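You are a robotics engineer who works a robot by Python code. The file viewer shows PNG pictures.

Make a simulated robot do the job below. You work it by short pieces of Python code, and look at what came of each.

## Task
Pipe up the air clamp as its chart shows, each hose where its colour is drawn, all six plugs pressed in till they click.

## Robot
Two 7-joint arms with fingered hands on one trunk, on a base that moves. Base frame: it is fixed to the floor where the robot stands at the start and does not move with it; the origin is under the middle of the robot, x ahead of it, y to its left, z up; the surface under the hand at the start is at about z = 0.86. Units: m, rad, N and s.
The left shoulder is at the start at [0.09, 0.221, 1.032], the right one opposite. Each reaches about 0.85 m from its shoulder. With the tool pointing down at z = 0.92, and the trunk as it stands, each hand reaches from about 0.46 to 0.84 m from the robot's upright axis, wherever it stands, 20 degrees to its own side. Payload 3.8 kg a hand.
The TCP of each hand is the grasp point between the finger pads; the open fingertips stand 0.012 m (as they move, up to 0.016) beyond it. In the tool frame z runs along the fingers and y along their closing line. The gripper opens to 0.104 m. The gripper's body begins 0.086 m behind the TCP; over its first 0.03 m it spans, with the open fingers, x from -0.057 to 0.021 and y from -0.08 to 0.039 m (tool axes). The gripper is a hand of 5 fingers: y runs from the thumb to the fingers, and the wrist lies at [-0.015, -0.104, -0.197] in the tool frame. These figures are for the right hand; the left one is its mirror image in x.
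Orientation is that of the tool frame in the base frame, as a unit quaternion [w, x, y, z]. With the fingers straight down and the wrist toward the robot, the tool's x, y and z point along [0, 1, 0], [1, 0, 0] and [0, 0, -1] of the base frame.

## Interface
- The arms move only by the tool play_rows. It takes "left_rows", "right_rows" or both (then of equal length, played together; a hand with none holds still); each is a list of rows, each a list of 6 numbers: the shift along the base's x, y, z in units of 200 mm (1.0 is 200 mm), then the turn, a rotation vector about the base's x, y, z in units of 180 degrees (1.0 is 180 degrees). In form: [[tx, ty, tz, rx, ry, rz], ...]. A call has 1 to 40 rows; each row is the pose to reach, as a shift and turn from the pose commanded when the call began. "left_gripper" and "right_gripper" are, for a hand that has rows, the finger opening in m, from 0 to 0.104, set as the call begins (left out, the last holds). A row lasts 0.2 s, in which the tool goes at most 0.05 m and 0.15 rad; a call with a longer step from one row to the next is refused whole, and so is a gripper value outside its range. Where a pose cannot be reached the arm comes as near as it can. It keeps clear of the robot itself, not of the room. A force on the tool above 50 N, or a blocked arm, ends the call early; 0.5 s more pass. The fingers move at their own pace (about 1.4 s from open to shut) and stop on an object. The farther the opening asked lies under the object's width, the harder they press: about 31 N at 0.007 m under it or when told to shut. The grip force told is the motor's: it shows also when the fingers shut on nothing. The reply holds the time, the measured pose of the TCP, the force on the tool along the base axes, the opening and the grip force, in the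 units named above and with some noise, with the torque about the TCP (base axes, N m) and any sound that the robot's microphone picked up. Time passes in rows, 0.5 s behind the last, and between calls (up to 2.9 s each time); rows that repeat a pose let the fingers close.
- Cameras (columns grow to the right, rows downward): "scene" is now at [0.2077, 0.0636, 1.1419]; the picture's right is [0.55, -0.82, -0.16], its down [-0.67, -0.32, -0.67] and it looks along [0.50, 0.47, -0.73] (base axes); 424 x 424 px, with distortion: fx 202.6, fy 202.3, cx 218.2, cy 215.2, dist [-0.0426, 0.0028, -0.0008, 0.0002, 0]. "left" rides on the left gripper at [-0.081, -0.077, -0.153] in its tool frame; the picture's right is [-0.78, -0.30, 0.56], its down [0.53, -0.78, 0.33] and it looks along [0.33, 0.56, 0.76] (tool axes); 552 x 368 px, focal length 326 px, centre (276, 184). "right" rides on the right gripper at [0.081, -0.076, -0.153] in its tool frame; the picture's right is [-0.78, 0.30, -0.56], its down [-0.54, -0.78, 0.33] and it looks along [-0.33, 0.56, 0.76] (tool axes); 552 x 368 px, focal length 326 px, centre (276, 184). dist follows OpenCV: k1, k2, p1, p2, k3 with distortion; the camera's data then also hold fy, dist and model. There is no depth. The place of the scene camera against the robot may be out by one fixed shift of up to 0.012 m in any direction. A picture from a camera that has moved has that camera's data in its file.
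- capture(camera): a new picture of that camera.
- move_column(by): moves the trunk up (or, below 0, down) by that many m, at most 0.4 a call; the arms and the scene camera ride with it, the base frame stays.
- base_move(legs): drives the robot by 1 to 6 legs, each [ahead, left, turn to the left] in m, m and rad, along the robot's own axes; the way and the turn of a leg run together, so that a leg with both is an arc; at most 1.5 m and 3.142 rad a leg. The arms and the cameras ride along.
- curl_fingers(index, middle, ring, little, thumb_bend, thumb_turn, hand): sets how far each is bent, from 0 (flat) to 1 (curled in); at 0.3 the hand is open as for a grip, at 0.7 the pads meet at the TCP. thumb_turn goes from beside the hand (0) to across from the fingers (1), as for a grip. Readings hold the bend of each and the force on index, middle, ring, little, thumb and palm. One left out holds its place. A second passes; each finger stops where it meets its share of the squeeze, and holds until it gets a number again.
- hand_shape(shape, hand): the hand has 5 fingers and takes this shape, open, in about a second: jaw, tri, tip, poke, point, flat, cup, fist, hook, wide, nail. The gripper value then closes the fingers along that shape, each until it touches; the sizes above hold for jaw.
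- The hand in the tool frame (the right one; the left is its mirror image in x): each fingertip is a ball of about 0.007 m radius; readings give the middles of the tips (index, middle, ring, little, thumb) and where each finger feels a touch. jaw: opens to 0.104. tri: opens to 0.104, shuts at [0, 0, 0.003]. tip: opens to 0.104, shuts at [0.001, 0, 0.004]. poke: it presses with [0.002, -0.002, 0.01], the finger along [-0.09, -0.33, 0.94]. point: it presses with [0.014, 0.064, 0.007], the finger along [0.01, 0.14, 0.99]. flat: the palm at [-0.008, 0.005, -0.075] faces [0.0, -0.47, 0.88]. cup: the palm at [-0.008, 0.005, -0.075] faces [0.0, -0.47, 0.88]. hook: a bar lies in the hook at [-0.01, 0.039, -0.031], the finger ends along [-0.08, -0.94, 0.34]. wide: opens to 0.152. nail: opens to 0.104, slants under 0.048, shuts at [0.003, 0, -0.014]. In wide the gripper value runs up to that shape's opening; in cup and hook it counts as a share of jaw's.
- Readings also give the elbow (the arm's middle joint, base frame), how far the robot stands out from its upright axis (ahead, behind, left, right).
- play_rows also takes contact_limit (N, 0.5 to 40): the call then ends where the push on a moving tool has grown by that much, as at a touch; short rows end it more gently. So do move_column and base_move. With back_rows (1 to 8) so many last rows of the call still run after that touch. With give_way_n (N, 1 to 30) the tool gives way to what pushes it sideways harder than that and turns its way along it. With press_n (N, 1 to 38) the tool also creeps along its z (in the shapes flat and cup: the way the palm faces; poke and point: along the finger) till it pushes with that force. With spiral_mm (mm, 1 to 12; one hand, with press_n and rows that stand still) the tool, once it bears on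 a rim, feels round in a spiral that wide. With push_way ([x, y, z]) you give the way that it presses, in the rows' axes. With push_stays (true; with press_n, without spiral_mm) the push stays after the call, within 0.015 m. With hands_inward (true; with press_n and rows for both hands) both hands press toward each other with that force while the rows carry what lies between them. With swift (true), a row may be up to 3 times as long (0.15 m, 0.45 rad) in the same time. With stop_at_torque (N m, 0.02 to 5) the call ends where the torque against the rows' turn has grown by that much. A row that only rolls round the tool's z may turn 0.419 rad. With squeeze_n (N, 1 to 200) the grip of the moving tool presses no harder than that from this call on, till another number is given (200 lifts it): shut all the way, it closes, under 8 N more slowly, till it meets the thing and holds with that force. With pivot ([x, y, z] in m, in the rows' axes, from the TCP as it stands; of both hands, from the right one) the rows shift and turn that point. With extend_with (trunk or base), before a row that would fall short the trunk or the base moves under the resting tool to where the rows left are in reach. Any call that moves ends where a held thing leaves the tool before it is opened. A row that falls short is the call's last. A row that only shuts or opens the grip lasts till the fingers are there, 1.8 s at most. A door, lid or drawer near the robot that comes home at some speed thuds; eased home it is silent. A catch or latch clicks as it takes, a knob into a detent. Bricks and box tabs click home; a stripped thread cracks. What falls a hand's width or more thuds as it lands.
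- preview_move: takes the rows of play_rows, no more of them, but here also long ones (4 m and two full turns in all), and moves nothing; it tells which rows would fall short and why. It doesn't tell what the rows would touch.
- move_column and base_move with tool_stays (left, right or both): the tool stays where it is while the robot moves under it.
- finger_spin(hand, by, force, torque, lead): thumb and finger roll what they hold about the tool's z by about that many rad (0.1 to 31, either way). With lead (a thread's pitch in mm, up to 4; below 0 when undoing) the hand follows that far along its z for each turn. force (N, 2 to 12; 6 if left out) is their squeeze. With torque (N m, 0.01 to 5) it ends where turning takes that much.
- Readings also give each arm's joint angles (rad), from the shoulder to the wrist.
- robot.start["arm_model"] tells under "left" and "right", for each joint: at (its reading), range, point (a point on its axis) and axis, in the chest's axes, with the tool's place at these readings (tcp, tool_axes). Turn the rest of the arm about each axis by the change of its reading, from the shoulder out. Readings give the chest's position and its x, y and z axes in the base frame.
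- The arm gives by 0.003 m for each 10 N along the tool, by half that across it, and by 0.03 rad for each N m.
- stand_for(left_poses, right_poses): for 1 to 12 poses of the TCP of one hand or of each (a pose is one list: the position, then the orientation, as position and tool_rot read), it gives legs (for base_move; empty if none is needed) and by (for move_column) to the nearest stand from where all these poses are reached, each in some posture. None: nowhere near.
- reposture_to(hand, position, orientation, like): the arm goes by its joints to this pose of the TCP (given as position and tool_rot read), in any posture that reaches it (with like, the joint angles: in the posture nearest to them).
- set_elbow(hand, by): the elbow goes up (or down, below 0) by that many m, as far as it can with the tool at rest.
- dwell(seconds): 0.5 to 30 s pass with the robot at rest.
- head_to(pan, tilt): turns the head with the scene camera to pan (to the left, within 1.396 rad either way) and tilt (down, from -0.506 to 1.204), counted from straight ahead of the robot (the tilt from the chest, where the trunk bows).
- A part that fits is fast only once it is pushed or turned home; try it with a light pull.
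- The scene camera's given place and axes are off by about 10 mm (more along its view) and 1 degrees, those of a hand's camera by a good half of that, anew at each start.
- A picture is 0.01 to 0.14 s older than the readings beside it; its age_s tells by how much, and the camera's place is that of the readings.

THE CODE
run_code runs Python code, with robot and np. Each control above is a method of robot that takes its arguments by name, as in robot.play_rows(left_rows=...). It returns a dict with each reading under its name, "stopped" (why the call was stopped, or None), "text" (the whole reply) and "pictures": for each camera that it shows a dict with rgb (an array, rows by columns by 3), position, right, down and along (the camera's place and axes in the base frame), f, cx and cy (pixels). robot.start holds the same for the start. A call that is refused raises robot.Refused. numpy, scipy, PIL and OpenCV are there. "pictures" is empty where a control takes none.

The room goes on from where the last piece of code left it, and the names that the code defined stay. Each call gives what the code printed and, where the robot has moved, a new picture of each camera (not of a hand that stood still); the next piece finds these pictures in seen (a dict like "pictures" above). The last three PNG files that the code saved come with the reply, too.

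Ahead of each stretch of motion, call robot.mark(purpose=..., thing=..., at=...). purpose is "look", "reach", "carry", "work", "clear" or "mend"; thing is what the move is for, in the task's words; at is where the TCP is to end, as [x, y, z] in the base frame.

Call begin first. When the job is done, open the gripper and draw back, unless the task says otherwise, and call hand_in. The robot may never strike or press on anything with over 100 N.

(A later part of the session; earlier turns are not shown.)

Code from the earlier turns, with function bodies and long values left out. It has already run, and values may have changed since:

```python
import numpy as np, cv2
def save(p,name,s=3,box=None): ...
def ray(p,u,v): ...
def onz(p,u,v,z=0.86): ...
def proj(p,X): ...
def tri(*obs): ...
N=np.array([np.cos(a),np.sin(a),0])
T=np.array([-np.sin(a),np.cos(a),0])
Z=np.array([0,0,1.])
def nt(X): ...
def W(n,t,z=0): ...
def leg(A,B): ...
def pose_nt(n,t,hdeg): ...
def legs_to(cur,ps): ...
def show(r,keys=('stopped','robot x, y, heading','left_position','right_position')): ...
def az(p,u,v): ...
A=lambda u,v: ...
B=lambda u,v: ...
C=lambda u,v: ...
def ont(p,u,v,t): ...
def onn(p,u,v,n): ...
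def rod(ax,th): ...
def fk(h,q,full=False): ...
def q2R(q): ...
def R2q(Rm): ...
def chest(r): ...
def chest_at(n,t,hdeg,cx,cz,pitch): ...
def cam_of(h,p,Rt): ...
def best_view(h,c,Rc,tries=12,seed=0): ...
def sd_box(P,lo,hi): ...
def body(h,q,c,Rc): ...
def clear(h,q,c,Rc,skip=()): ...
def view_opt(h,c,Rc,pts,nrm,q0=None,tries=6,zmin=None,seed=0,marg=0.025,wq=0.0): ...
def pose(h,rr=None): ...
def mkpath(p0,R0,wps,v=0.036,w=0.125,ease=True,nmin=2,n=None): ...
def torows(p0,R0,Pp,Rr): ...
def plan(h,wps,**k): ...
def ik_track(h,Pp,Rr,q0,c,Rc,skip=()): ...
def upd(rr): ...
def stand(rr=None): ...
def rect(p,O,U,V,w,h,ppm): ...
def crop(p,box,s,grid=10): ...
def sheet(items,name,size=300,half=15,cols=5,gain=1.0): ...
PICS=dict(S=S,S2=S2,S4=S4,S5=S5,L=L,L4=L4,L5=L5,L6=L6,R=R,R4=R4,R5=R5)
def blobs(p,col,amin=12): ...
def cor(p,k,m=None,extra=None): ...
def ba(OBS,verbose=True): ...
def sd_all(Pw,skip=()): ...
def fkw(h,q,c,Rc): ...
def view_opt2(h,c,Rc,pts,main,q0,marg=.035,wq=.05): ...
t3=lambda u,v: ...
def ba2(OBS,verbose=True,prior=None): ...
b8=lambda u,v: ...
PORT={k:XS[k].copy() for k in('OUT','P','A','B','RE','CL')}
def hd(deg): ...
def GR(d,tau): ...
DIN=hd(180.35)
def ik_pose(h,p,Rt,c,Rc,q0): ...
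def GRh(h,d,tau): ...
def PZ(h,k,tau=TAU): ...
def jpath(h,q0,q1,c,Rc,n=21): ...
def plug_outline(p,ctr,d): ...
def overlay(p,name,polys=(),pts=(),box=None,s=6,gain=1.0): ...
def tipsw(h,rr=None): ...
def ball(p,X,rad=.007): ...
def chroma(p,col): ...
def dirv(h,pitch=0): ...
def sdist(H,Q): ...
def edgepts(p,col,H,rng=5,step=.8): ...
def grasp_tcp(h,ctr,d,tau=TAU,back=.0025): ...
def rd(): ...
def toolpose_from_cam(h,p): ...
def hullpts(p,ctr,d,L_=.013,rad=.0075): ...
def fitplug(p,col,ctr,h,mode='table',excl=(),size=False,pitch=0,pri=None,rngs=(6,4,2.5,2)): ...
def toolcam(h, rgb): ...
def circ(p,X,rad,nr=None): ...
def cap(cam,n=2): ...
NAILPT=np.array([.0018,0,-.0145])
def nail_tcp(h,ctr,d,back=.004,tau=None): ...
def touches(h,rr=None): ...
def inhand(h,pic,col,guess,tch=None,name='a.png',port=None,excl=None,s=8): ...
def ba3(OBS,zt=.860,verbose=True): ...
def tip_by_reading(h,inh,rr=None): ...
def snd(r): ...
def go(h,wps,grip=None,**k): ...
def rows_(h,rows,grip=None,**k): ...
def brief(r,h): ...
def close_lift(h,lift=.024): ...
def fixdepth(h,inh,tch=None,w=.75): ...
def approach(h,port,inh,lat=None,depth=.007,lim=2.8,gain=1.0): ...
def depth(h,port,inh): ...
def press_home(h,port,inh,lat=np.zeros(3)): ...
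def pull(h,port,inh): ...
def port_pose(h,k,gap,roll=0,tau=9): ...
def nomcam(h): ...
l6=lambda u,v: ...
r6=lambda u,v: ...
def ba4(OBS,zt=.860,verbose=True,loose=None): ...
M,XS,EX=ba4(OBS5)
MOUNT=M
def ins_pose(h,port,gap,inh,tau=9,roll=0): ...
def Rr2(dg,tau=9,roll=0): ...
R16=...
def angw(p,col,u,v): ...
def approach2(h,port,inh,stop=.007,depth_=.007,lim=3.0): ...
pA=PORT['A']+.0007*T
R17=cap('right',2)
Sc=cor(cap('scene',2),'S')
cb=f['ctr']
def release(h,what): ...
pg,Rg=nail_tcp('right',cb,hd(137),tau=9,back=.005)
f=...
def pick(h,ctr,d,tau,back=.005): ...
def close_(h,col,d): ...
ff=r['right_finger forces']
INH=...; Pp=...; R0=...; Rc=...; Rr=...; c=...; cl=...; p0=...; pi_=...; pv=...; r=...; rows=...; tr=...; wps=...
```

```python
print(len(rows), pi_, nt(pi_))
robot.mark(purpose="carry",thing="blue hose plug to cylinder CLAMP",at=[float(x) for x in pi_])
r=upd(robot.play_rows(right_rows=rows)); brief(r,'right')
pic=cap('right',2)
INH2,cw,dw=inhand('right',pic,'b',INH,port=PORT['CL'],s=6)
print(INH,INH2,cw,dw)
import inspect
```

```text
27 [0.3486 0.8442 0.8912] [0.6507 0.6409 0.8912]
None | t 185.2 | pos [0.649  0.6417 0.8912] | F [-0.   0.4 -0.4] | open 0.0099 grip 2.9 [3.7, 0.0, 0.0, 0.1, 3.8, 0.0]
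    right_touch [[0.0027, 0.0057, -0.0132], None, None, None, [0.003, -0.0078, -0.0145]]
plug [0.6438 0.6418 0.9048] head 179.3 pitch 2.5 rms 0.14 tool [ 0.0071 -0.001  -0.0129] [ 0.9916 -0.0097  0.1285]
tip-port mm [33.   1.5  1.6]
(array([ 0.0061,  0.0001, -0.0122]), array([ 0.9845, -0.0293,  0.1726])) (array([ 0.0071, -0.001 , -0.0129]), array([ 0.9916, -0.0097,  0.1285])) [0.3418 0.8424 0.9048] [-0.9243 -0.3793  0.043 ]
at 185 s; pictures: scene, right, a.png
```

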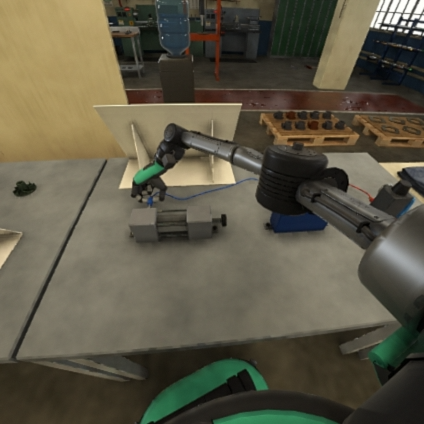

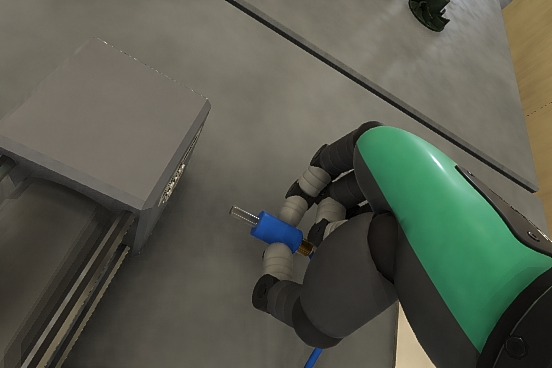

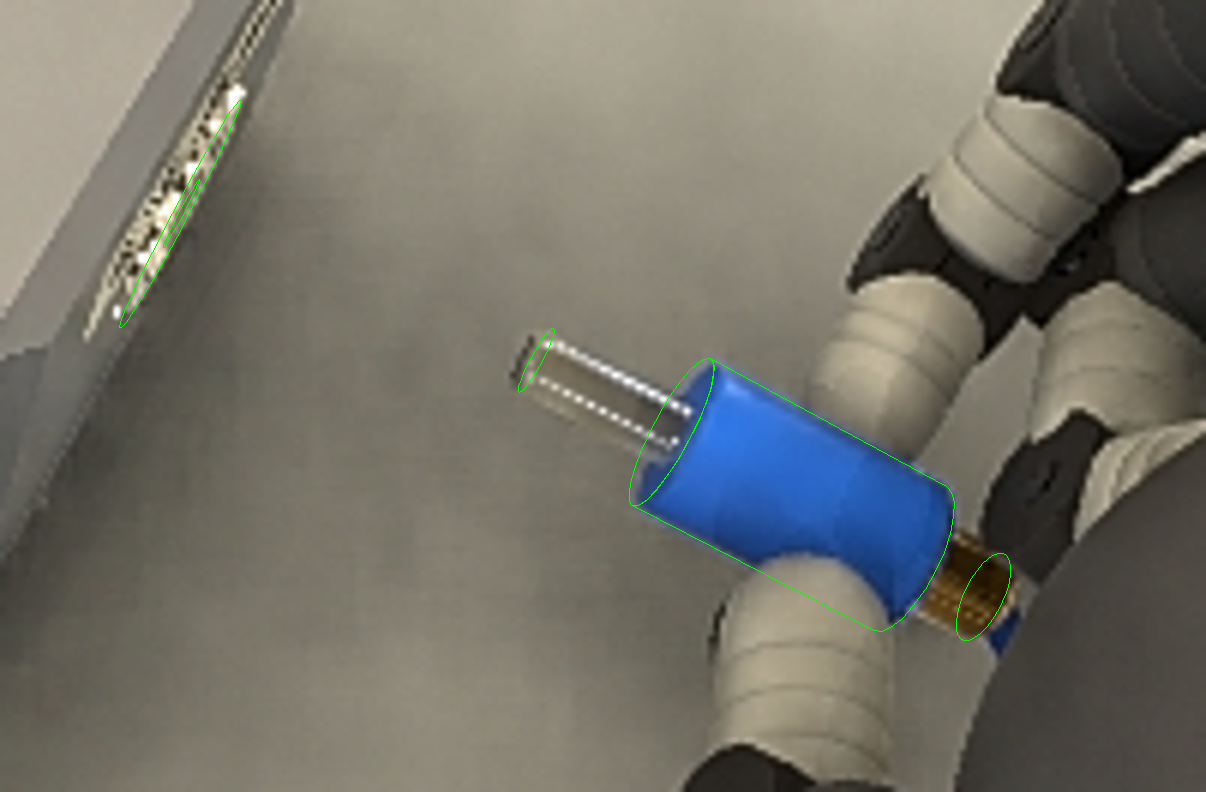

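```python
INH=fixdepth('right',INH2)
print(INH, 'tip-port', nt(tip_by_reading('right',INH)-PORT['CL'])*1000)
pc=cor(pic,'R')
up=proj(pc,PORT['CL'])[0]
overlay(pc,'a.png',[circ(pc,PORT['CL'],.011),circ(pc,PORT['CL'],.0033)],box=(up[0]-45,up[1]-45,up[0]+45,up[1]+45),s=10,gain=1.3)
print(nt(pc['position']))
```

```text
(array([ 0.0072, -0.0012, -0.0132]), array([ 0.9916, -0.0097,  0.1285])) tip-port [33.428   0.3721  2.4046]
[0.5946 0.5631 1.0622]
at 185 s; pictures: a.png
```

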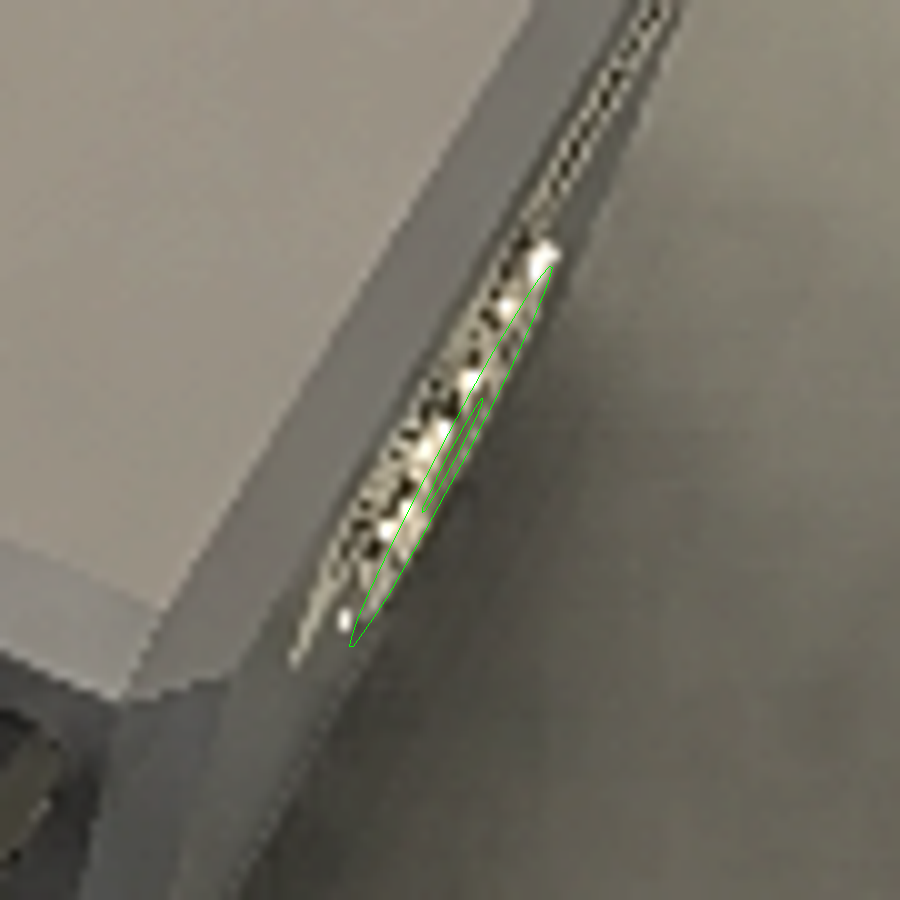

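```python
def approach3(h,port,inh,roll=0,stop=.007,depth_=.007,lim=3.0):
    pa,Ra=ins_pose(h,port,stop,inh,tau=9,roll=roll)
    go(h,[(pa,Ra)],v=.010,w=.05)
    e=port-tip_by_reading(h,inh);gap=e@DIN;lat=e-gap*DIN;p,Rt=pose(h);print('gap',gap,'lat',nt(lat)*1000,'dir',nt(Rt@inh[1]))
    steps=[.001,.003]+list(np.arange(.005,gap+depth_+1e-4,.0015))
    rr=rows_(h,[lat*.7+DIN*s for s in steps],contact_limit=lim);print('tip-port',nt(tip_by_reading(h,inh)-port)*1000);return rr
PC=PORT['CL']+.0006*T
pa,Ra=ins_pose('right',PC,-.014,INH)
rw,Pp,Rr=plan('right',[ins_pose('right',PC,.007,INH)],v=.010,w=.05);print(len(rw),np.round(rw,3))
robot.mark(purpose="work",thing="blue hose plug into cylinder CLAMP",at=[float(x) for x in pa])
r=approach3('right',PC,INH)
pic=cap('right',2)
_=inhand('right',pic,'b',INH,port=PC,s=7)
```

```text
5 [[-0.017 -0.007 -0.001  0.001 -0.002  0.001]
 [-0.052 -0.02  -0.002  0.002 -0.006  0.003]
 [-0.086 -0.033 -0.003  0.004 -0.01   0.005]
 [-0.11  -0.042 -0.004  0.005 -0.013  0.006]
 [-0.12  -0.046 -0.005  0.005 -0.014  0.006]]
None | t 186.4 | pos [0.6256 0.6421 0.8877] | F [ 0.1 -0.5 -0.2] | open 0.0099 grip 3.4 [3.9, 0.0, 0.0, 0.1, 3.8, 0.0]
    right_touch [[0.0034, 0.006, -0.0138], None, None, None, [0.0027, -0.0081, -0.0149]]
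gap 0.009398556152414287 lat [-0.0028  0.456   2.4587] dir [-1.     -0.0038  0.0038]
stopped in row 8 (right hand): the force on the tool changed by as much as was asked; the commanded pose now lies on the row's line, as far along as the tool got | t 188.6 | pos [0.6156 0.6438 0.8901] | F [-0.6 -0.8 -0.5] | open 0.009 grip 3.9 [2.4, 0.1, 0.0, 0.1, 2.4, 0.1]
    right_touch [[0.0046, 0.006, -0.0139], None, None, None, [0.0021, -0.0084, -0.0149]]
tip-port [-0.5887  1.3241 -0.0113]
plug [0.6115 0.641  0.9044] head 178.8 pitch -1.9 rms 0.16 tool [ 0.0048 -0.0012 -0.0137] [0.9859 0.0159 0.1666]
tip-port mm [ 0.7  0.3 -0.8]
at 189 s; pictures: scene, right, a.png
```

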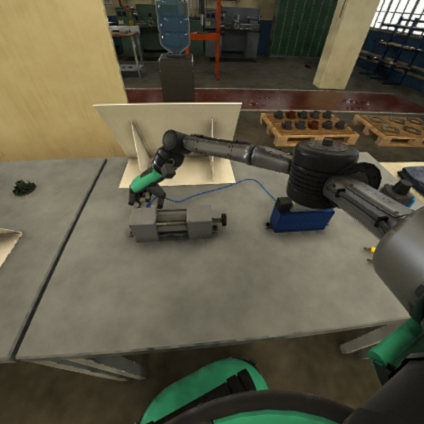

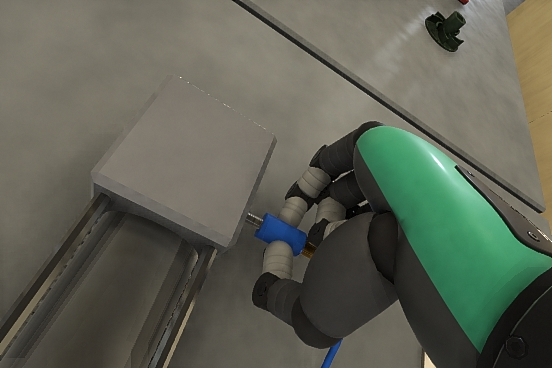

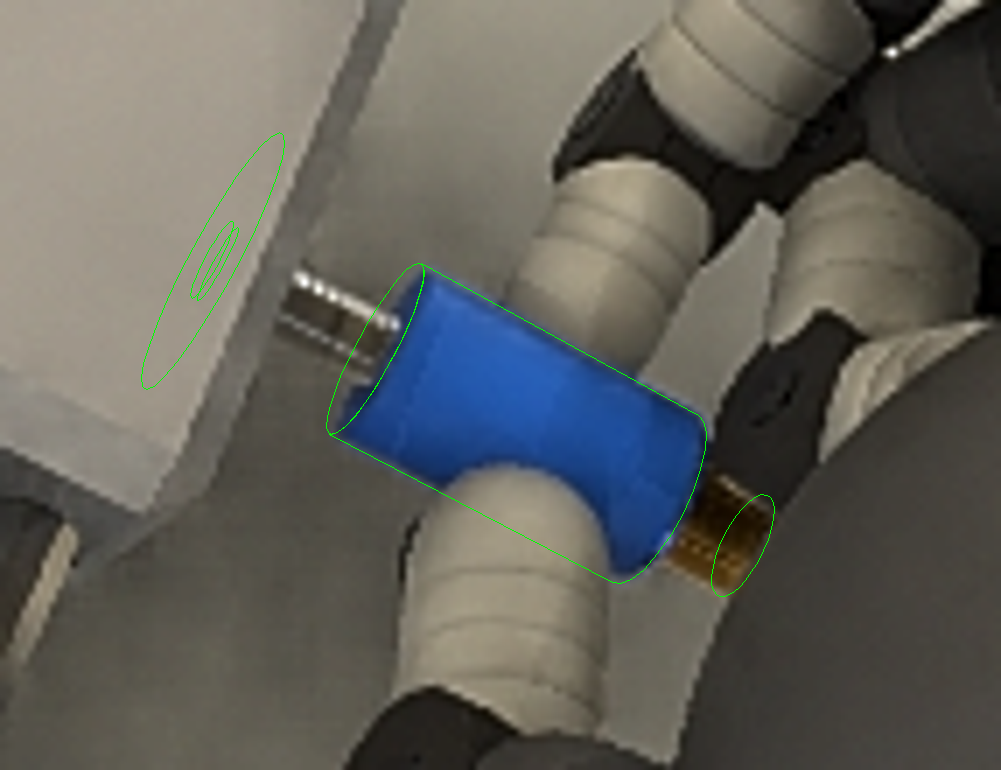

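```python
picCL2=pic
for k,v in list(globals().items()):
    if isinstance(v,dict) and 'rgb' in v:
        try:
            uv=proj(v,PORT['CL'])[0]
            print(k,v['rgb'].shape,nt(v['position']).round(3),uv.round(0))
        except Exception as e: print(k,e)
    elif isinstance(v,(list,tuple)) and len(v) and isinstance(v[0],dict) and 'rgb' in v[0]:
        for i,x in enumerate(v): print(k,i,x['rgb'].shape,nt(x['position']).round(3),proj(x,PORT['CL'])[0].round(0))
    elif isinstance(v,dict) and len(v) and all(isinstance(x,dict) and 'rgb' in x for x in v.values()):
        for i,x in v.items(): print(k,i,x['rgb'].shape,nt(x['position']).round(3),proj(x,PORT['CL'])[0].round(0))
print({k:nt(v).round(4) for k,v in PORT.items()})
print(MOUNT)
```

```text
seen scene (424, 424, 3) [0.182 0.483 1.321] [141. 214.]
seen right (368, 552, 3) [0.554 0.566 1.052] [239. 214.]
seen left (368, 552, 3) [0.155 0.815 1.262] [447.  60.]
P0 scene (424, 424, 3) [ 0.216 -0.023  1.142] [ 34. 169.]
P0 right (368, 552, 3) [ 0.42  -0.046  1.356] [-5605.  -746.]
P0 left (368, 552, 3) [0.429 0.229 1.325] [204. 462.]
S (424, 424, 3) [ 0.216 -0.023  1.142] [ 34. 169.]
R (368, 552, 3) [ 0.42  -0.046  1.356] [-5605.  -746.]
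L (368, 552, 3) [0.429 0.229 1.325] [204. 462.]
S1 (424, 424, 3) [ 0.152 -0.161  1.172] [498.  52.]
S2 (424, 424, 3) [0.186 0.049 1.2  ] [240. 230.]
S3 (424, 424, 3) [-0.504 -2.355  1.176] [507.  31.]
L3 (368, 552, 3) [-0.188 -2.431  1.326] [ 119. -671.]
R3 (368, 552, 3) [-0.444 -2.531  1.356] [ 646. -198.]
S4 (424, 424, 3) [0.036 0.437 1.385] [144. 198.]
R4 (368, 552, 3) [0.345 0.425 1.577] [-85. 155.]
L4 (368, 552, 3) [0.344 0.698 1.547] [408. 204.]
S5 (424, 424, 3) [0.127 0.331 1.385] [ 79. 236.]
R5 (368, 552, 3) [0.43  0.266 1.576] [-381.  233.]
L5 (368, 552, 3) [0.474 0.537 1.548] [410. 333.]
L6 (368, 552, 3) [0.832 0.531 1.409] [219. 225.]
PICS S (424, 424, 3) [ 0.216 -0.023  1.142] [ 34. 169.]
PICS S2 (424, 424, 3) [0.186 0.049 1.2  ] [240. 230.]
PICS S4 (424, 424, 3) [0.036 0.437 1.385] [144. 198.]
PICS S5 (424, 424, 3) [0.127 0.331 1.385] [ 79. 236.]
PICS L (368, 552, 3) [0.429 0.229 1.325] [204. 462.]
PICS L4 (368, 552, 3) [0.344 0.698 1.547] [408. 204.]
PICS L5 (368, 552, 3) [0.474 0.537 1.548] [410. 333.]
PICS L6 (368, 552, 3) [0.832 0.531 1.409] [219. 225.]
PICS R (368, 552, 3) [ 0.42  -0.046  1.356] [-5605.  -746.]
PICS R4 (368, 552, 3) [0.345 0.425 1.577] [-85. 155.]
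PICS R5 (368, 552, 3) [0.43  0.266 1.576] [-381.  233.]
PICS L7 (368, 552, 3) [0.733 0.562 1.09 ] [372.  65.]
PICS L8 (368, 552, 3) [0.728 0.561 1.132] [414.  53.]
PICS L9 (368, 552, 3) [0.735 0.219 1.13 ] [ 231. -270.]
PICS L10 (368, 552, 3) [0.751 0.05  1.152] [-231. -256.]
PICS R9 (368, 552, 3) [ 0.439 -0.075  1.577] [-1793.   249.]
PICS S9 (424, 424, 3) [ 0.134 -0.015  1.386] [-43. 263.]
PICS L11 (368, 552, 3) [0.576 0.133 1.252] [ 427. 2085.]
PICS L12 (368, 552, 3) [ 0.616 -0.006  1.072] [  84. -965.]
PICS L18 (368, 552, 3) [0.605 0.005 1.038] [  43. -719.]
PICS L19 (368, 552, 3) [0.622 0.007 1.022] [  98. -641.]
PICS L14 (368, 552, 3) [ 0.607 -0.003  1.06 ] [  56. -869.]
PICS L17 (368, 552, 3) [ 0.614 -0.031  1.044] [  39. -699.]
PICS R11 (368, 552, 3) [0.386 0.733 1.512] [181. 274.]
PICS R12 (368, 552, 3) [0.336 0.548 1.182] [320. 172.]
PICS R13 (368, 552, 3) [0.273 0.504 1.038] [431.  51.]
PICS S11 (424, 424, 3) [0.182 0.483 1.32 ] [141. 214.]
L6c (368, 552, 3) [0.835 0.532 1.398] [216. 230.]
L7 (368, 552, 3) [0.733 0.562 1.09 ] [372.  65.]
S7 (424, 424, 3) [0.126 0.332 1.386] [ 80. 236.]
L8 (368, 552, 3) [0.728 0.561 1.132] [414.  53.]
L9 (368, 552, 3) [0.735 0.219 1.13 ] [ 231. -270.]
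S9 (424, 424, 3) [ 0.134 -0.015  1.386] [-43. 263.]
R9 (368, 552, 3) [ 0.439 -0.075  1.577] [-1793.   249.]
L10 (368, 552, 3) [0.751 0.05  1.152] [-231. -256.]
S10 (424, 424, 3) [ 0.134 -0.014  1.386] [-43. 263.]
Lc (368, 552, 3) [0.598 0.217 1.048] [-228. -794.]
Rc_ (368, 552, 3) [0.268 0.502 1.044] [428.  55.]
L11 (368, 552, 3) [0.576 0.133 1.252] [ 427. 2085.]
L12 (368, 552, 3) [ 0.616 -0.006  1.072] [  84. -965.]
pc (368, 552, 3) [0.595 0.563 1.062] [174. 185.]
L13 (368, 552, 3) [ 0.614 -0.004  1.035] [ 112. -781.]
pp (368, 552, 3) [ 0.607 -0.003  1.06 ] [  56. -869.]
L14 (368, 552, 3) [ 0.607 -0.003  1.06 ] [  56. -869.]
L15 (368, 552, 3) [0.607 0.009 1.057] [  16. -785.]
L16 (368, 552, 3) [ 0.611 -0.013  1.059] [  13. -778.]
L17 (368, 552, 3) [ 0.614 -0.031  1.044] [  39. -699.]
Rr_ (368, 552, 3) [ 0.437 -0.075  1.576] [-1811.   244.]
L18 (368, 552, 3) [0.605 0.005 1.038] [  43. -719.]
L19 (368, 552, 3) [0.622 0.007 1.022] [  98. -641.]
L20 (368, 552, 3) [0.621 0.008 1.043] [  72. -730.]
L21 (368, 552, 3) [0.577 0.005 1.053] [ -53. -608.]
L22 (368, 552, 3) [0.561 0.006 1.055] [ -38. -638.]
L23 (368, 552, 3) [0.551 0.004 1.055] [ -19. -667.]
L24 (368, 552, 3) [0.629 0.071 1.051] [ -61. -662.]
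L25 (368, 552, 3) [0.61  0.07  1.037] [ -26. -682.]
L26 (368, 552, 3) [0.602 0.224 1.054] [-298. -876.]
L27 (368, 552, 3) [0.553 0.225 1.051] [ -218. -1026.]
S4c (424, 424, 3) [0.037 0.446 1.39 ] [150. 200.]
Sx (424, 424, 3) [ 0.134 -0.014  1.387] [-43. 263.]
Sc (424, 424, 3) [0.181 0.491 1.325] [147. 216.]
S11 (424, 424, 3) [0.182 0.483 1.32 ] [141. 214.]
R11 (368, 552, 3) [0.386 0.733 1.512] [181. 274.]
R12 (368, 552, 3) [0.336 0.548 1.182] [320. 172.]
R13 (368, 552, 3) [0.273 0.504 1.038] [431.  51.]
R14 (368, 552, 3) [0.256 0.481 1.016] [465.  33.]
R15 (368, 552, 3) [0.255 0.481 1.016] [466.  33.]
R16 (368, 552, 3) [0.608 0.19  1.071] [ 422. -348.]
R17 (368, 552, 3) [0.557 0.187 1.07 ] [ 474. -301.]
R18 (368, 552, 3) [0.298 0.53  1.039] [432.  77.]
pic (368, 552, 3) [0.554 0.566 1.052] [239. 214.]
picCL2 (368, 552, 3) [0.554 0.566 1.052] [239. 214.]
{'OUT': array([ 0.5889, -0.0717,  0.9043]), 'P': array([0.5873, 0.1481, 0.9043]), 'A': array([0.587 , 0.1983, 0.9043]), 'B': array([0.5869, 0.2479, 0.9043]), 'RE': array([0.5845, 0.4961, 0.9043]), 'CL': array([0.5838, 0.6407, 0.9043])}
{'S': array([-0.0084, -0.0028, -0.0033,  0.0048, -0.0113, -0.0074]), 'L': array([ 0.0039, -0.0056,  0.0082,  0.0047, -0.0055, -0.0076]), 'R': array([ 0.0036,  0.0011, -0.0077,  0.003 , -0.0044, -0.0018])}
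at 189 s; pictures: none, as the robot has not moved
```

```python
for nm,key,pt in (('a.png','L7','CL'),('b.png','L7','RE'),('c.png','L8','CL')):
    p_=cor(PICS[key],'L');up=proj(p_,PORT[pt])[0]
    overlay(p_,nm,[circ(p_,PORT[pt],.011),circ(p_,PORT[pt],.0033)],box=(up[0]-55,up[1]-55,up[0]+55,up[1]+55),s=8,gain=1.3)
```

```text
at 189 s; pictures: a.png, b.png, c.png
```

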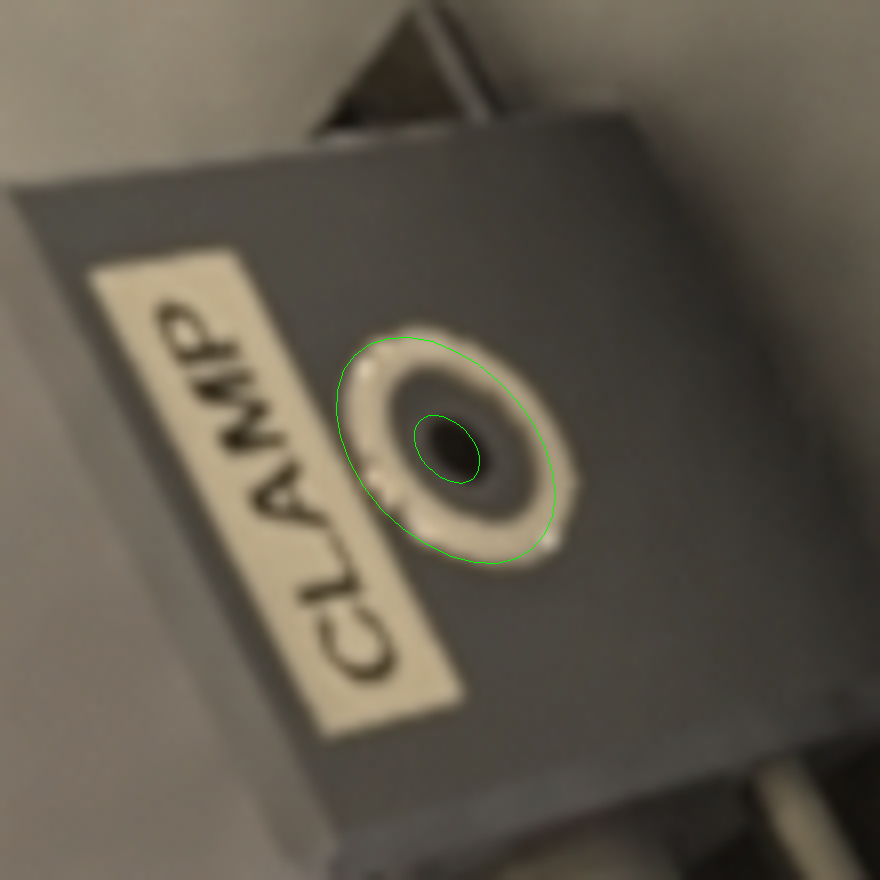

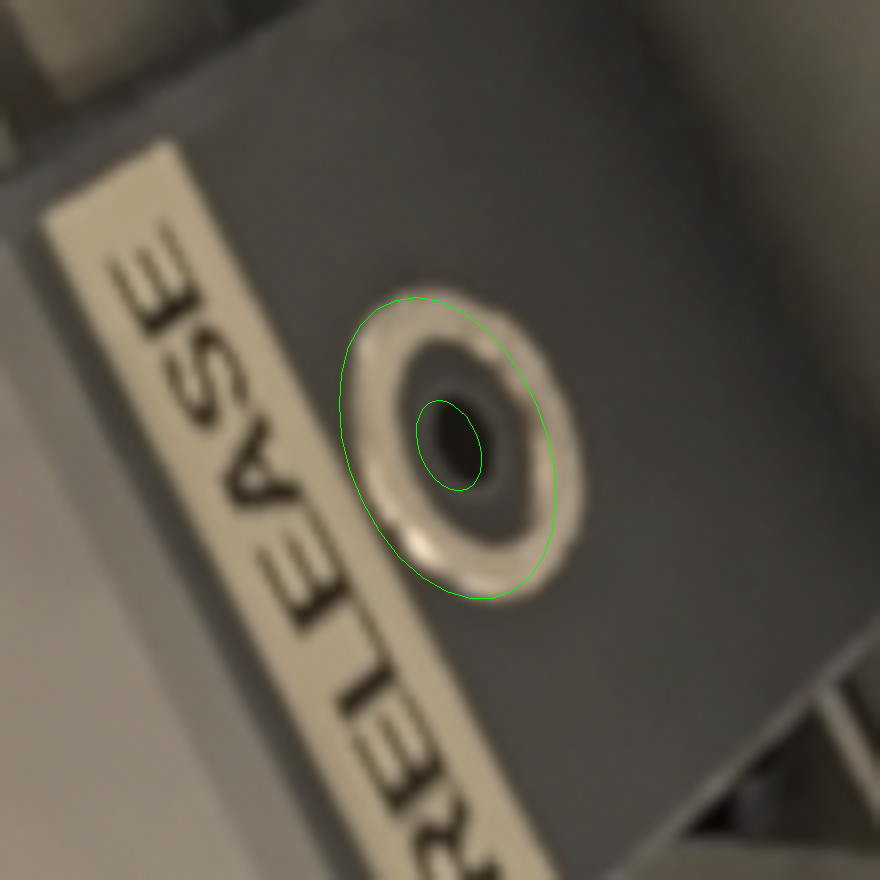

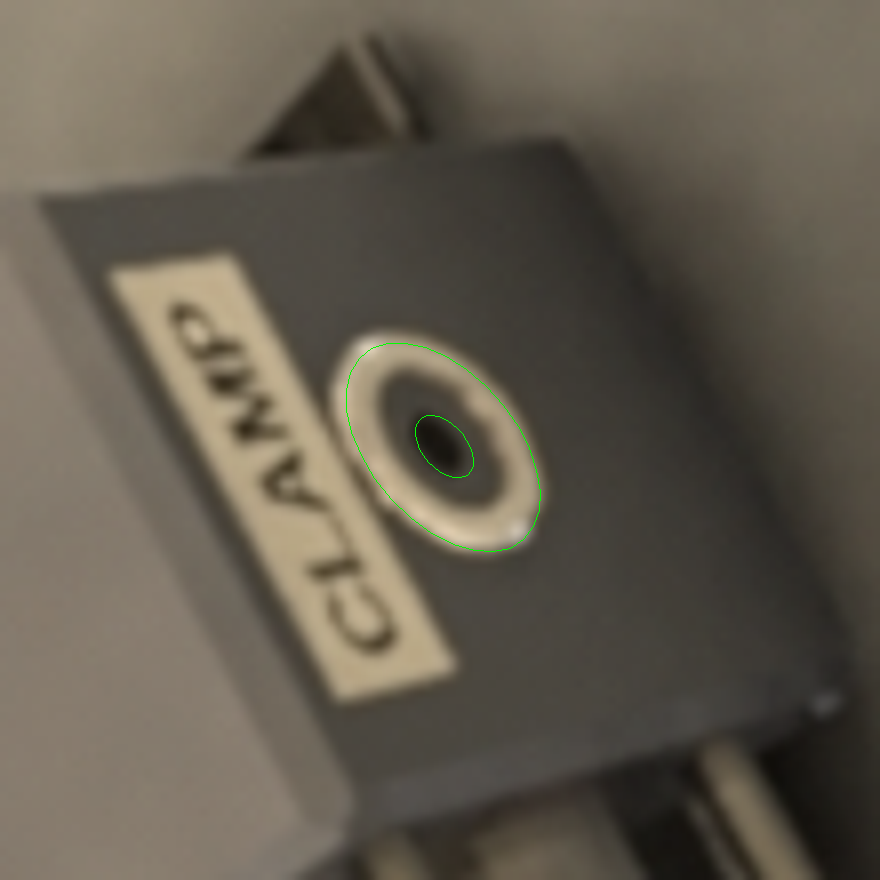

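```python
tchA=(np.array([.003,.006,-.0135]),np.array([.003,-.008,-.0147]))
for nm,pp_,nn in (('R16',R16,'b.png'),('R17',R17,'c.png')):
    print(nm, nt(toolpose_from_cam('right',pp_)[0]))
    try: inhand('right',pp_,'b',INH,tch=tchA,name=nn,port=PORT['A'],s=6)
    except Exception as e: print(e)
for i in range(3):
    pic=cap('right',3); print(nt(toolpose_from_cam('right',pic)[0])); inhand('right',pic,'b',INH,port=PC,s=7)
```

```text
R16 [0.6649 0.1966 0.891 ]
plug [0.6603 0.2012 0.9024] head 178.6 pitch 0.7 rms 0.09 tool [ 0.0067 -0.0002 -0.0113] [ 0.9879 -0.0248  0.1528]
tip-port mm [46.4  3.5 -1.6]
R17 [0.6138 0.1933 0.8901]
plug [0.6086 0.1985 0.904 ] head 179.2 pitch 5.3 rms 0.14 tool [ 0.0077 -0.0007 -0.0137] [ 0.9942 -0.0663  0.0838]
tip-port mm [-5.3  0.6  2.2]
[0.6144 0.6422 0.8902]
plug [0.6115 0.641  0.9045] head 178.9 pitch -1.9 rms 0.14 tool [ 0.0048 -0.0012 -0.0137] [0.9859 0.0147 0.1663]
tip-port mm [ 0.7  0.2 -0.7]
[0.6144 0.6422 0.8902]
plug [0.6115 0.641  0.9044] head 178.9 pitch -1.9 rms 0.15 tool [ 0.0048 -0.0012 -0.0137] [0.9859 0.0147 0.1664]
tip-port mm [ 0.7  0.3 -0.7]
[0.6144 0.6422 0.8902]
plug [0.6115 0.641  0.9044] head 178.9 pitch -1.8 rms 0.16 tool [ 0.0048 -0.0012 -0.0137] [0.9861 0.0143 0.1654]
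tip-port mm [ 0.7  0.2 -0.7]
at 189 s; pictures: b.png, c.png, a.png
```

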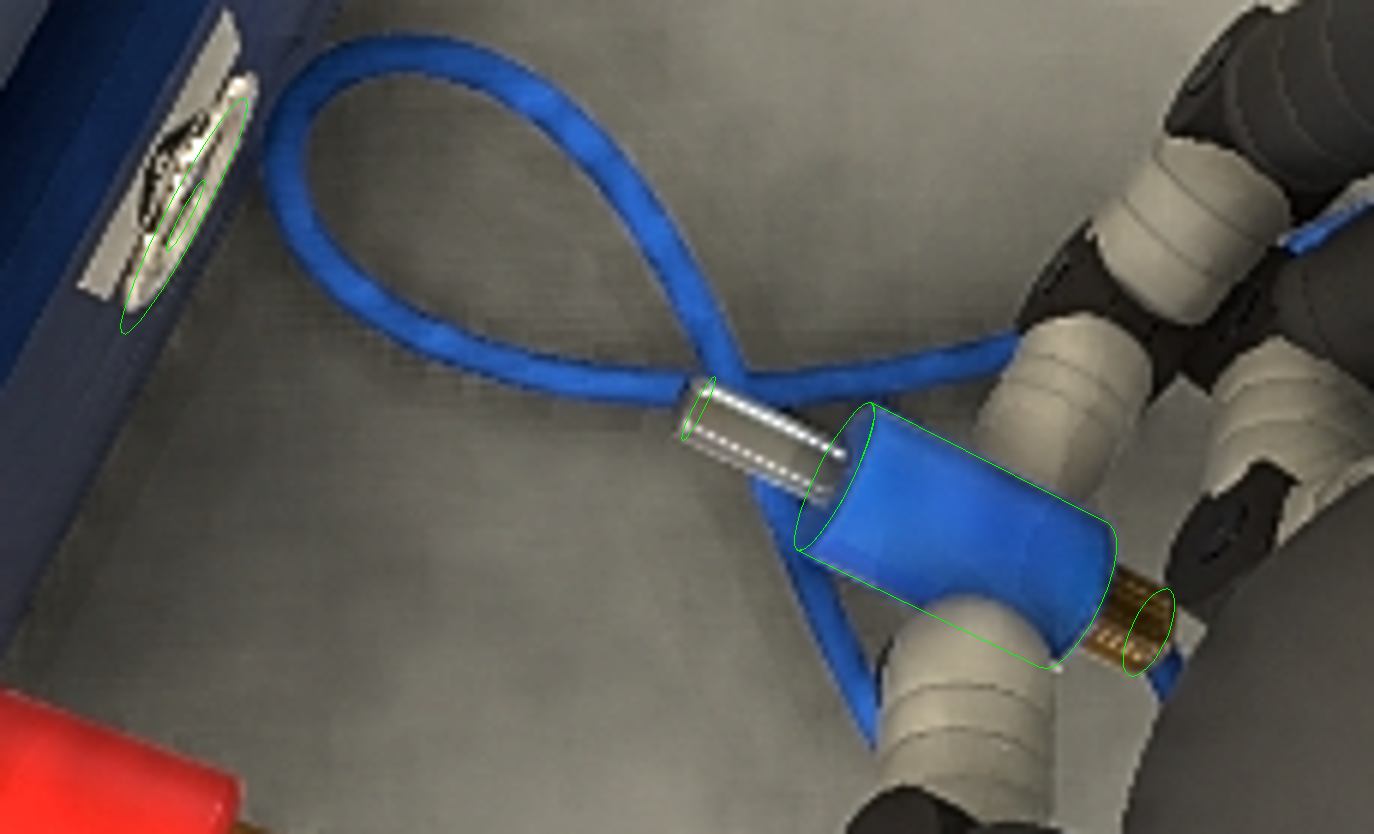

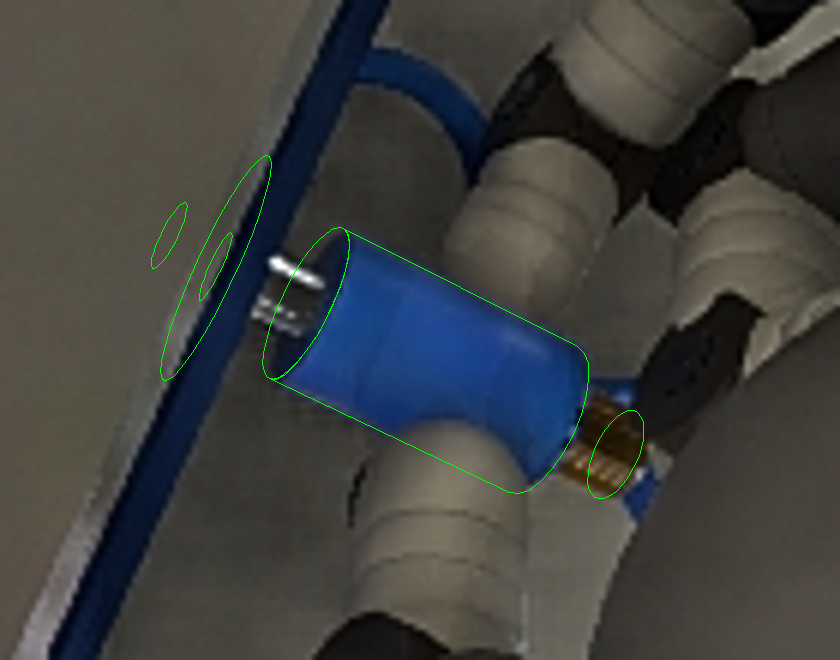

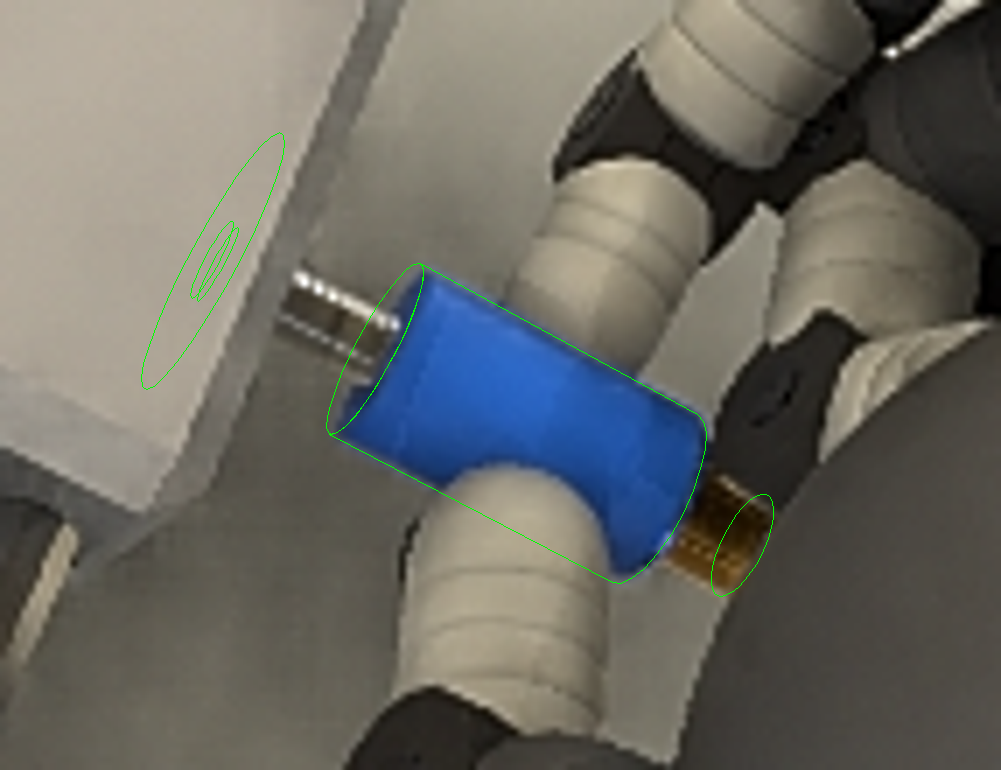

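```python
INH2,cw,dw=inhand('right',pic,'b',INH,port=PC,s=7);INH=fixdepth('right',INH2)
robot.mark(purpose="mend",thing="blue hose plug into cylinder CLAMP",at=[float(x) for x in pose('right')[0]+DIN*.005])
sh=-.0008*T+.0019*Z
r=rows_('right',[-DIN*.002+sh*.3,-DIN*.0025+sh,-DIN*.0015+sh]+[DIN*s+sh for s in np.arange(0,.0071,.001)],contact_limit=2.5)
print('tip-port',nt(tip_by_reading('right',INH)-PC)*1000)
pic=cap('right',2);print(nt(toolpose_from_cam('right',pic)[0]))
INH2,cw,dw=inhand('right',pic,'b',INH,port=PC,s=7)
```

```text
plug [0.6115 0.641  0.9044] head 178.9 pitch -1.8 rms 0.16 tool [ 0.0048 -0.0012 -0.0137] [0.9861 0.0143 0.1654]
tip-port mm [ 0.7  0.2 -0.7]
None | t 191.1 | pos [0.6095 0.6402 0.8932] | F [ 1.   0.5 -0.7] | open 0.0081 grip 3.1 [2.7, 0.1, 0.0, 0.1, 2.5, 0.0]
    right_touch [[0.0035, 0.006, -0.0142], None, None, None, [0.003, -0.01, -0.0147]]
tip-port [-4.3728 -1.8293  2.6064]
[0.6101 0.6419 0.8937]
plug [0.6072 0.6402 0.9082] head 180.1 pitch -0.0 rms 0.22 tool [ 0.0048 -0.0017 -0.0139] [ 0.991  -0.0104  0.133 ]
tip-port mm [-3.6 -1.1  3.9]
at 191 s; pictures: scene, right, a.png
```

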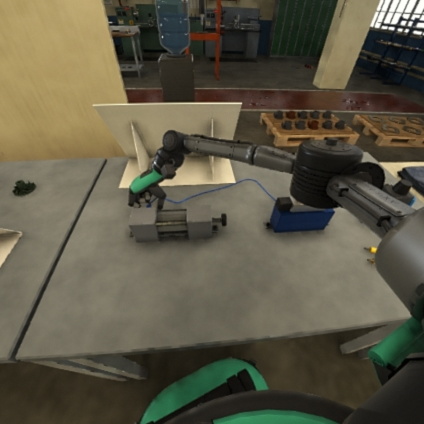

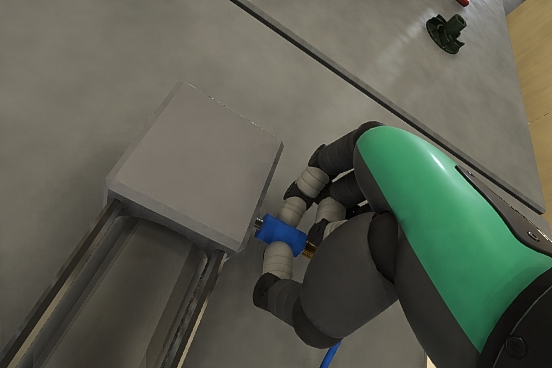

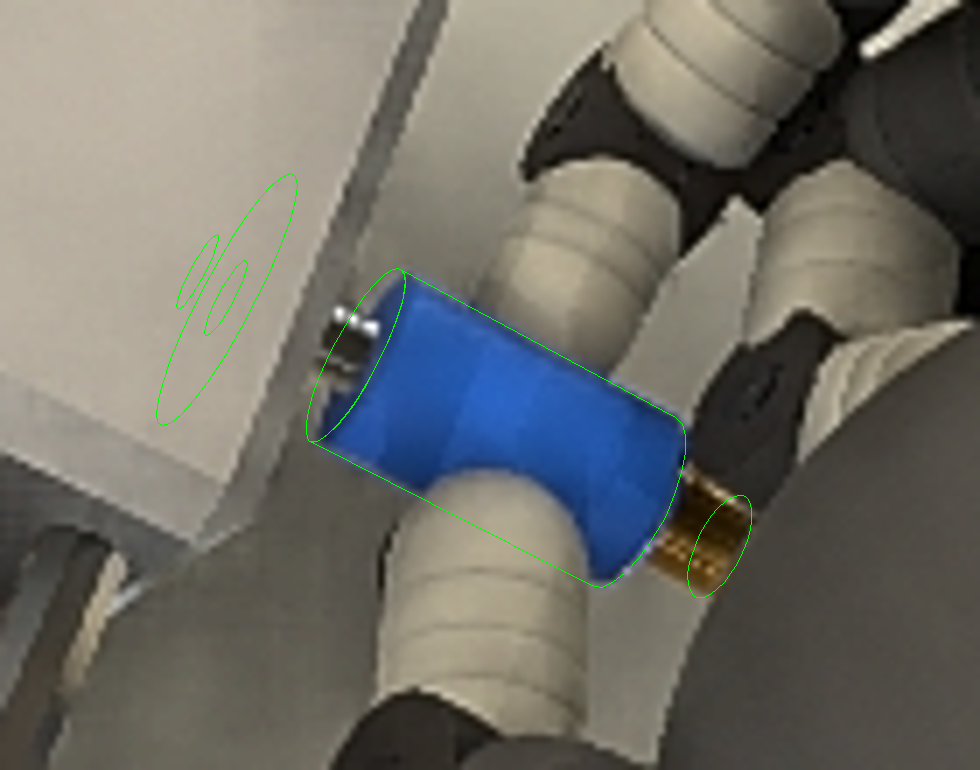

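```python
INH=fixdepth('right',INH2)
robot.mark(purpose="work",thing="blue hose plug into cylinder CLAMP",at=[float(x) for x in pose('right')[0]+DIN*.011])
r,ok=press_home('right',PC,INH,lat=-.0005*Z)
print(ok, r.get('heard'))
```

```text
None | t 192.5 | pos [0.605  0.6426 0.8908] | F [ 6.8  3.5 -1.9] | open 0.0063 grip 16.0 [16.8, 0.0, 0.1, 0.0, 12.6, 0.0]
    right_touch [[0.0091, 0.0047, -0.0107], None, None, None, [0.0038, -0.008, -0.0136]]
depth 4.274896244213881 8.806691733828012
None | t 194.5 | pos [0.5991 0.6408 0.8917] | F [15.1  2.9 -2. ] | open 0.0053 grip 23.9 [21.7, 0.0, 0.1, 0.0, 19.2, 0.0]
    right_mean force [10.28, 7.02, -1.42]
    right_touch [[0.0029, 0.0071, -0.0125], None, None, None, [0.0009, -0.0078, -0.014]]
depth 14.636151259710397 [-0.13, 0.19, -0.05]
False None
at 195 s; pictures: scene, right
```

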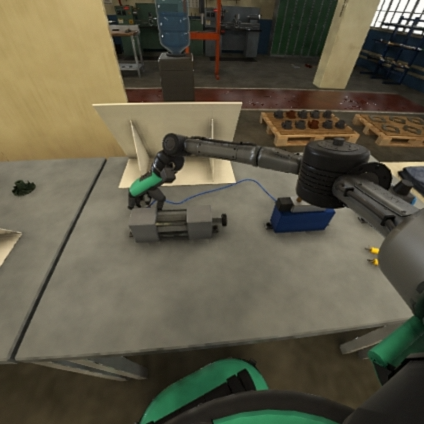

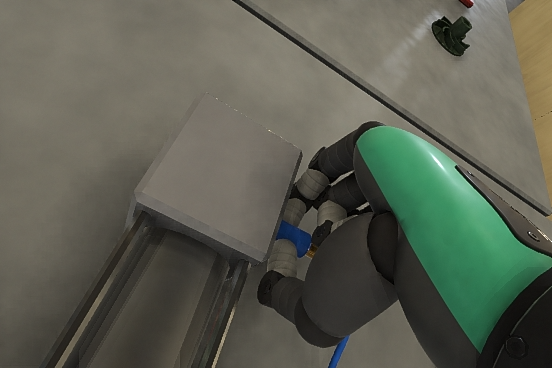

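```python
r=rows_('right',[np.zeros(3)]*7,press_n=21,push_way=list(DIN))
print(r.get('heard'),depth('right',PC,INH),r['right_torque'])
```

```text
None | t 196.1 | pos [0.593  0.6408 0.8917] | F [19.6  4.1 -1.8] | open 0.0053 grip 24.3 [23.2, 0.0, 0.0, 0.0, 19.4, 0.0]
    right_mean force [13.77, 9.68, -2.14]
    right_touch [[0.0029, 0.0067, -0.0128], None, None, None, [0.0002, -0.0068, -0.0151]]
    heard snap
snap 20.760115660116483 [-0.12, 0.26, -0.11]
at 196 s; pictures: scene, right
```

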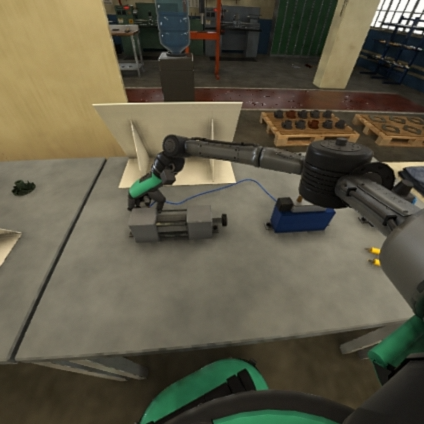

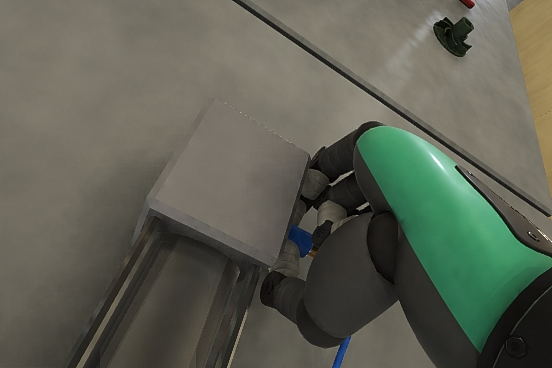

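```python
r=pull('right',PC,INH)
print(r.get('heard'))
```

```text
None | t 197.6 | pos [0.5984 0.6425 0.8923] | F [-7.8 -1.3 -1.4] | open 0.0053 grip 23.4 [20.8, 0.0, 0.1, 0.1, 21.7, 0.1]
    right_mean force [-5.64, -3.72, -1.42]
    right_touch [[0.0041, 0.0059, -0.0139], None, None, None, [0.0028, -0.008, -0.0138]]
pull depth 15.41591976249038 mean F [-6.6452 -1.2206 -1.42  ]
None
at 198 s; pictures: scene, right, left
```

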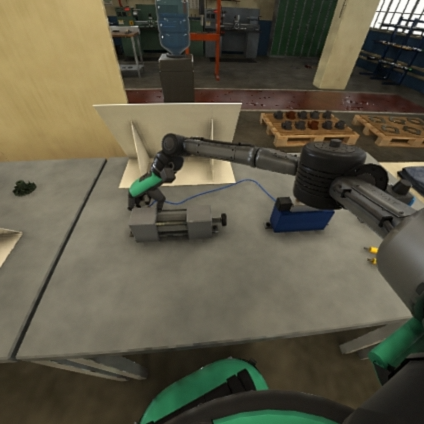

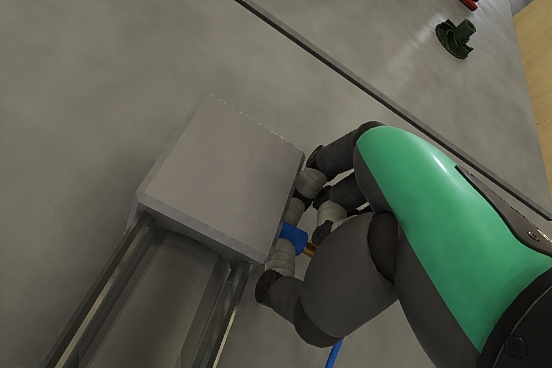

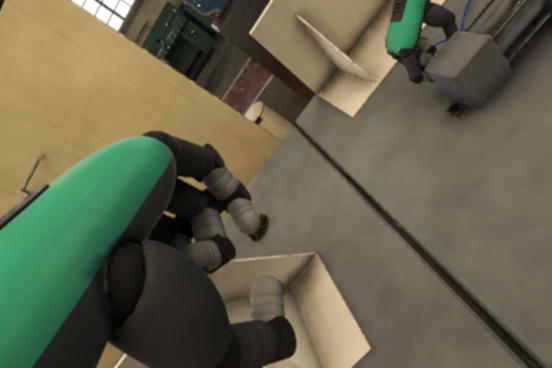

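```python
r=release('right',"blue hose plug in cylinder CLAMP")
print({k:nt(v) for k,v in XS.items()})
print(r['right_joints'] if 'right_joints' in r else [k for k in r])
print(NAILPT)
```

```text
None | t 200.2 | pos [0.6009 0.6413 0.893 ] | F [-1.   0.5 -0.6] | open 0.0234 grip 0.1 [0.0, 0.0, 0.0, 0.0, 0.0, 0.0]
    right_mean force [-0.36, 0.04, 0.23]
{'A': array([0.587 , 0.1983, 0.9042]), 'B': array([0.5869, 0.2479, 0.9042]), 'CL': array([0.5838, 0.6407, 0.9043]), 'OUT': array([ 0.5889, -0.0717,  0.9042]), 'P': array([0.5873, 0.1481, 0.9041]), 'RE': array([0.5845, 0.4961, 0.904 ]), 'b1': array([0.3884, 0.5511, 0.8672]), 'b2': array([0.3617, 0.5225, 0.8674]), 'cBL': array([0.7653, 0.7765, 0.8627]), 'cBR': array([0.7719, 0.3556, 0.8626]), 'cTL': array([0.8078, 0.7772, 1.1248]), 'cTR': array([0.8136, 0.3561, 1.1247]), 'r1': array([ 0.6758, -0.0256,  0.8674]), 'r2': array([ 0.6872, -0.0623,  0.8673]), 'r2b': array([ 0.6789, -0.0582,  0.8673]), 's1': array([0.5588, 0.228 , 0.9832]), 's2': array([0.5591, 0.1681, 0.9833]), 'tFR': array([ 0.9874, -0.3268,  0.8597]), 'tNR': array([ 0.2719, -0.3256,  0.8598]), 'y1': array([0.4447, 0.0088, 0.8673]), 'y2': array([0.4086, 0.023 , 0.8672])}
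['stopped', 'text', 'clock', 'left_position', 'left_tool_rot', 'left_contact_force', 'left_mean force', 'left_torque', 'left_opening', 'left_grasp_force', 'left_shape', 'left_bend', 'left_finger forces', 'left_fingertips', 'left_joint angles', 'left_elbow', 'right_position', 'right_tool_rot', 'right_contact_force', 'right_mean force', 'right_torque', 'right_opening', 'right_grasp_force', 'right_shape', 'right_bend', 'right_finger forces', 'right_fingertips', 'right_joint angles', 'right_elbow', "right joints allow a turn about the tool's z of", 'trunk travel left (down, up)', 'robot x, y, heading', 'stands out', 'chest position', 'chest axes', 'head pan, tilt', 'pictures']
[ 0.0018  0.     -0.0145]
at 200 s; pictures: scene, right
```

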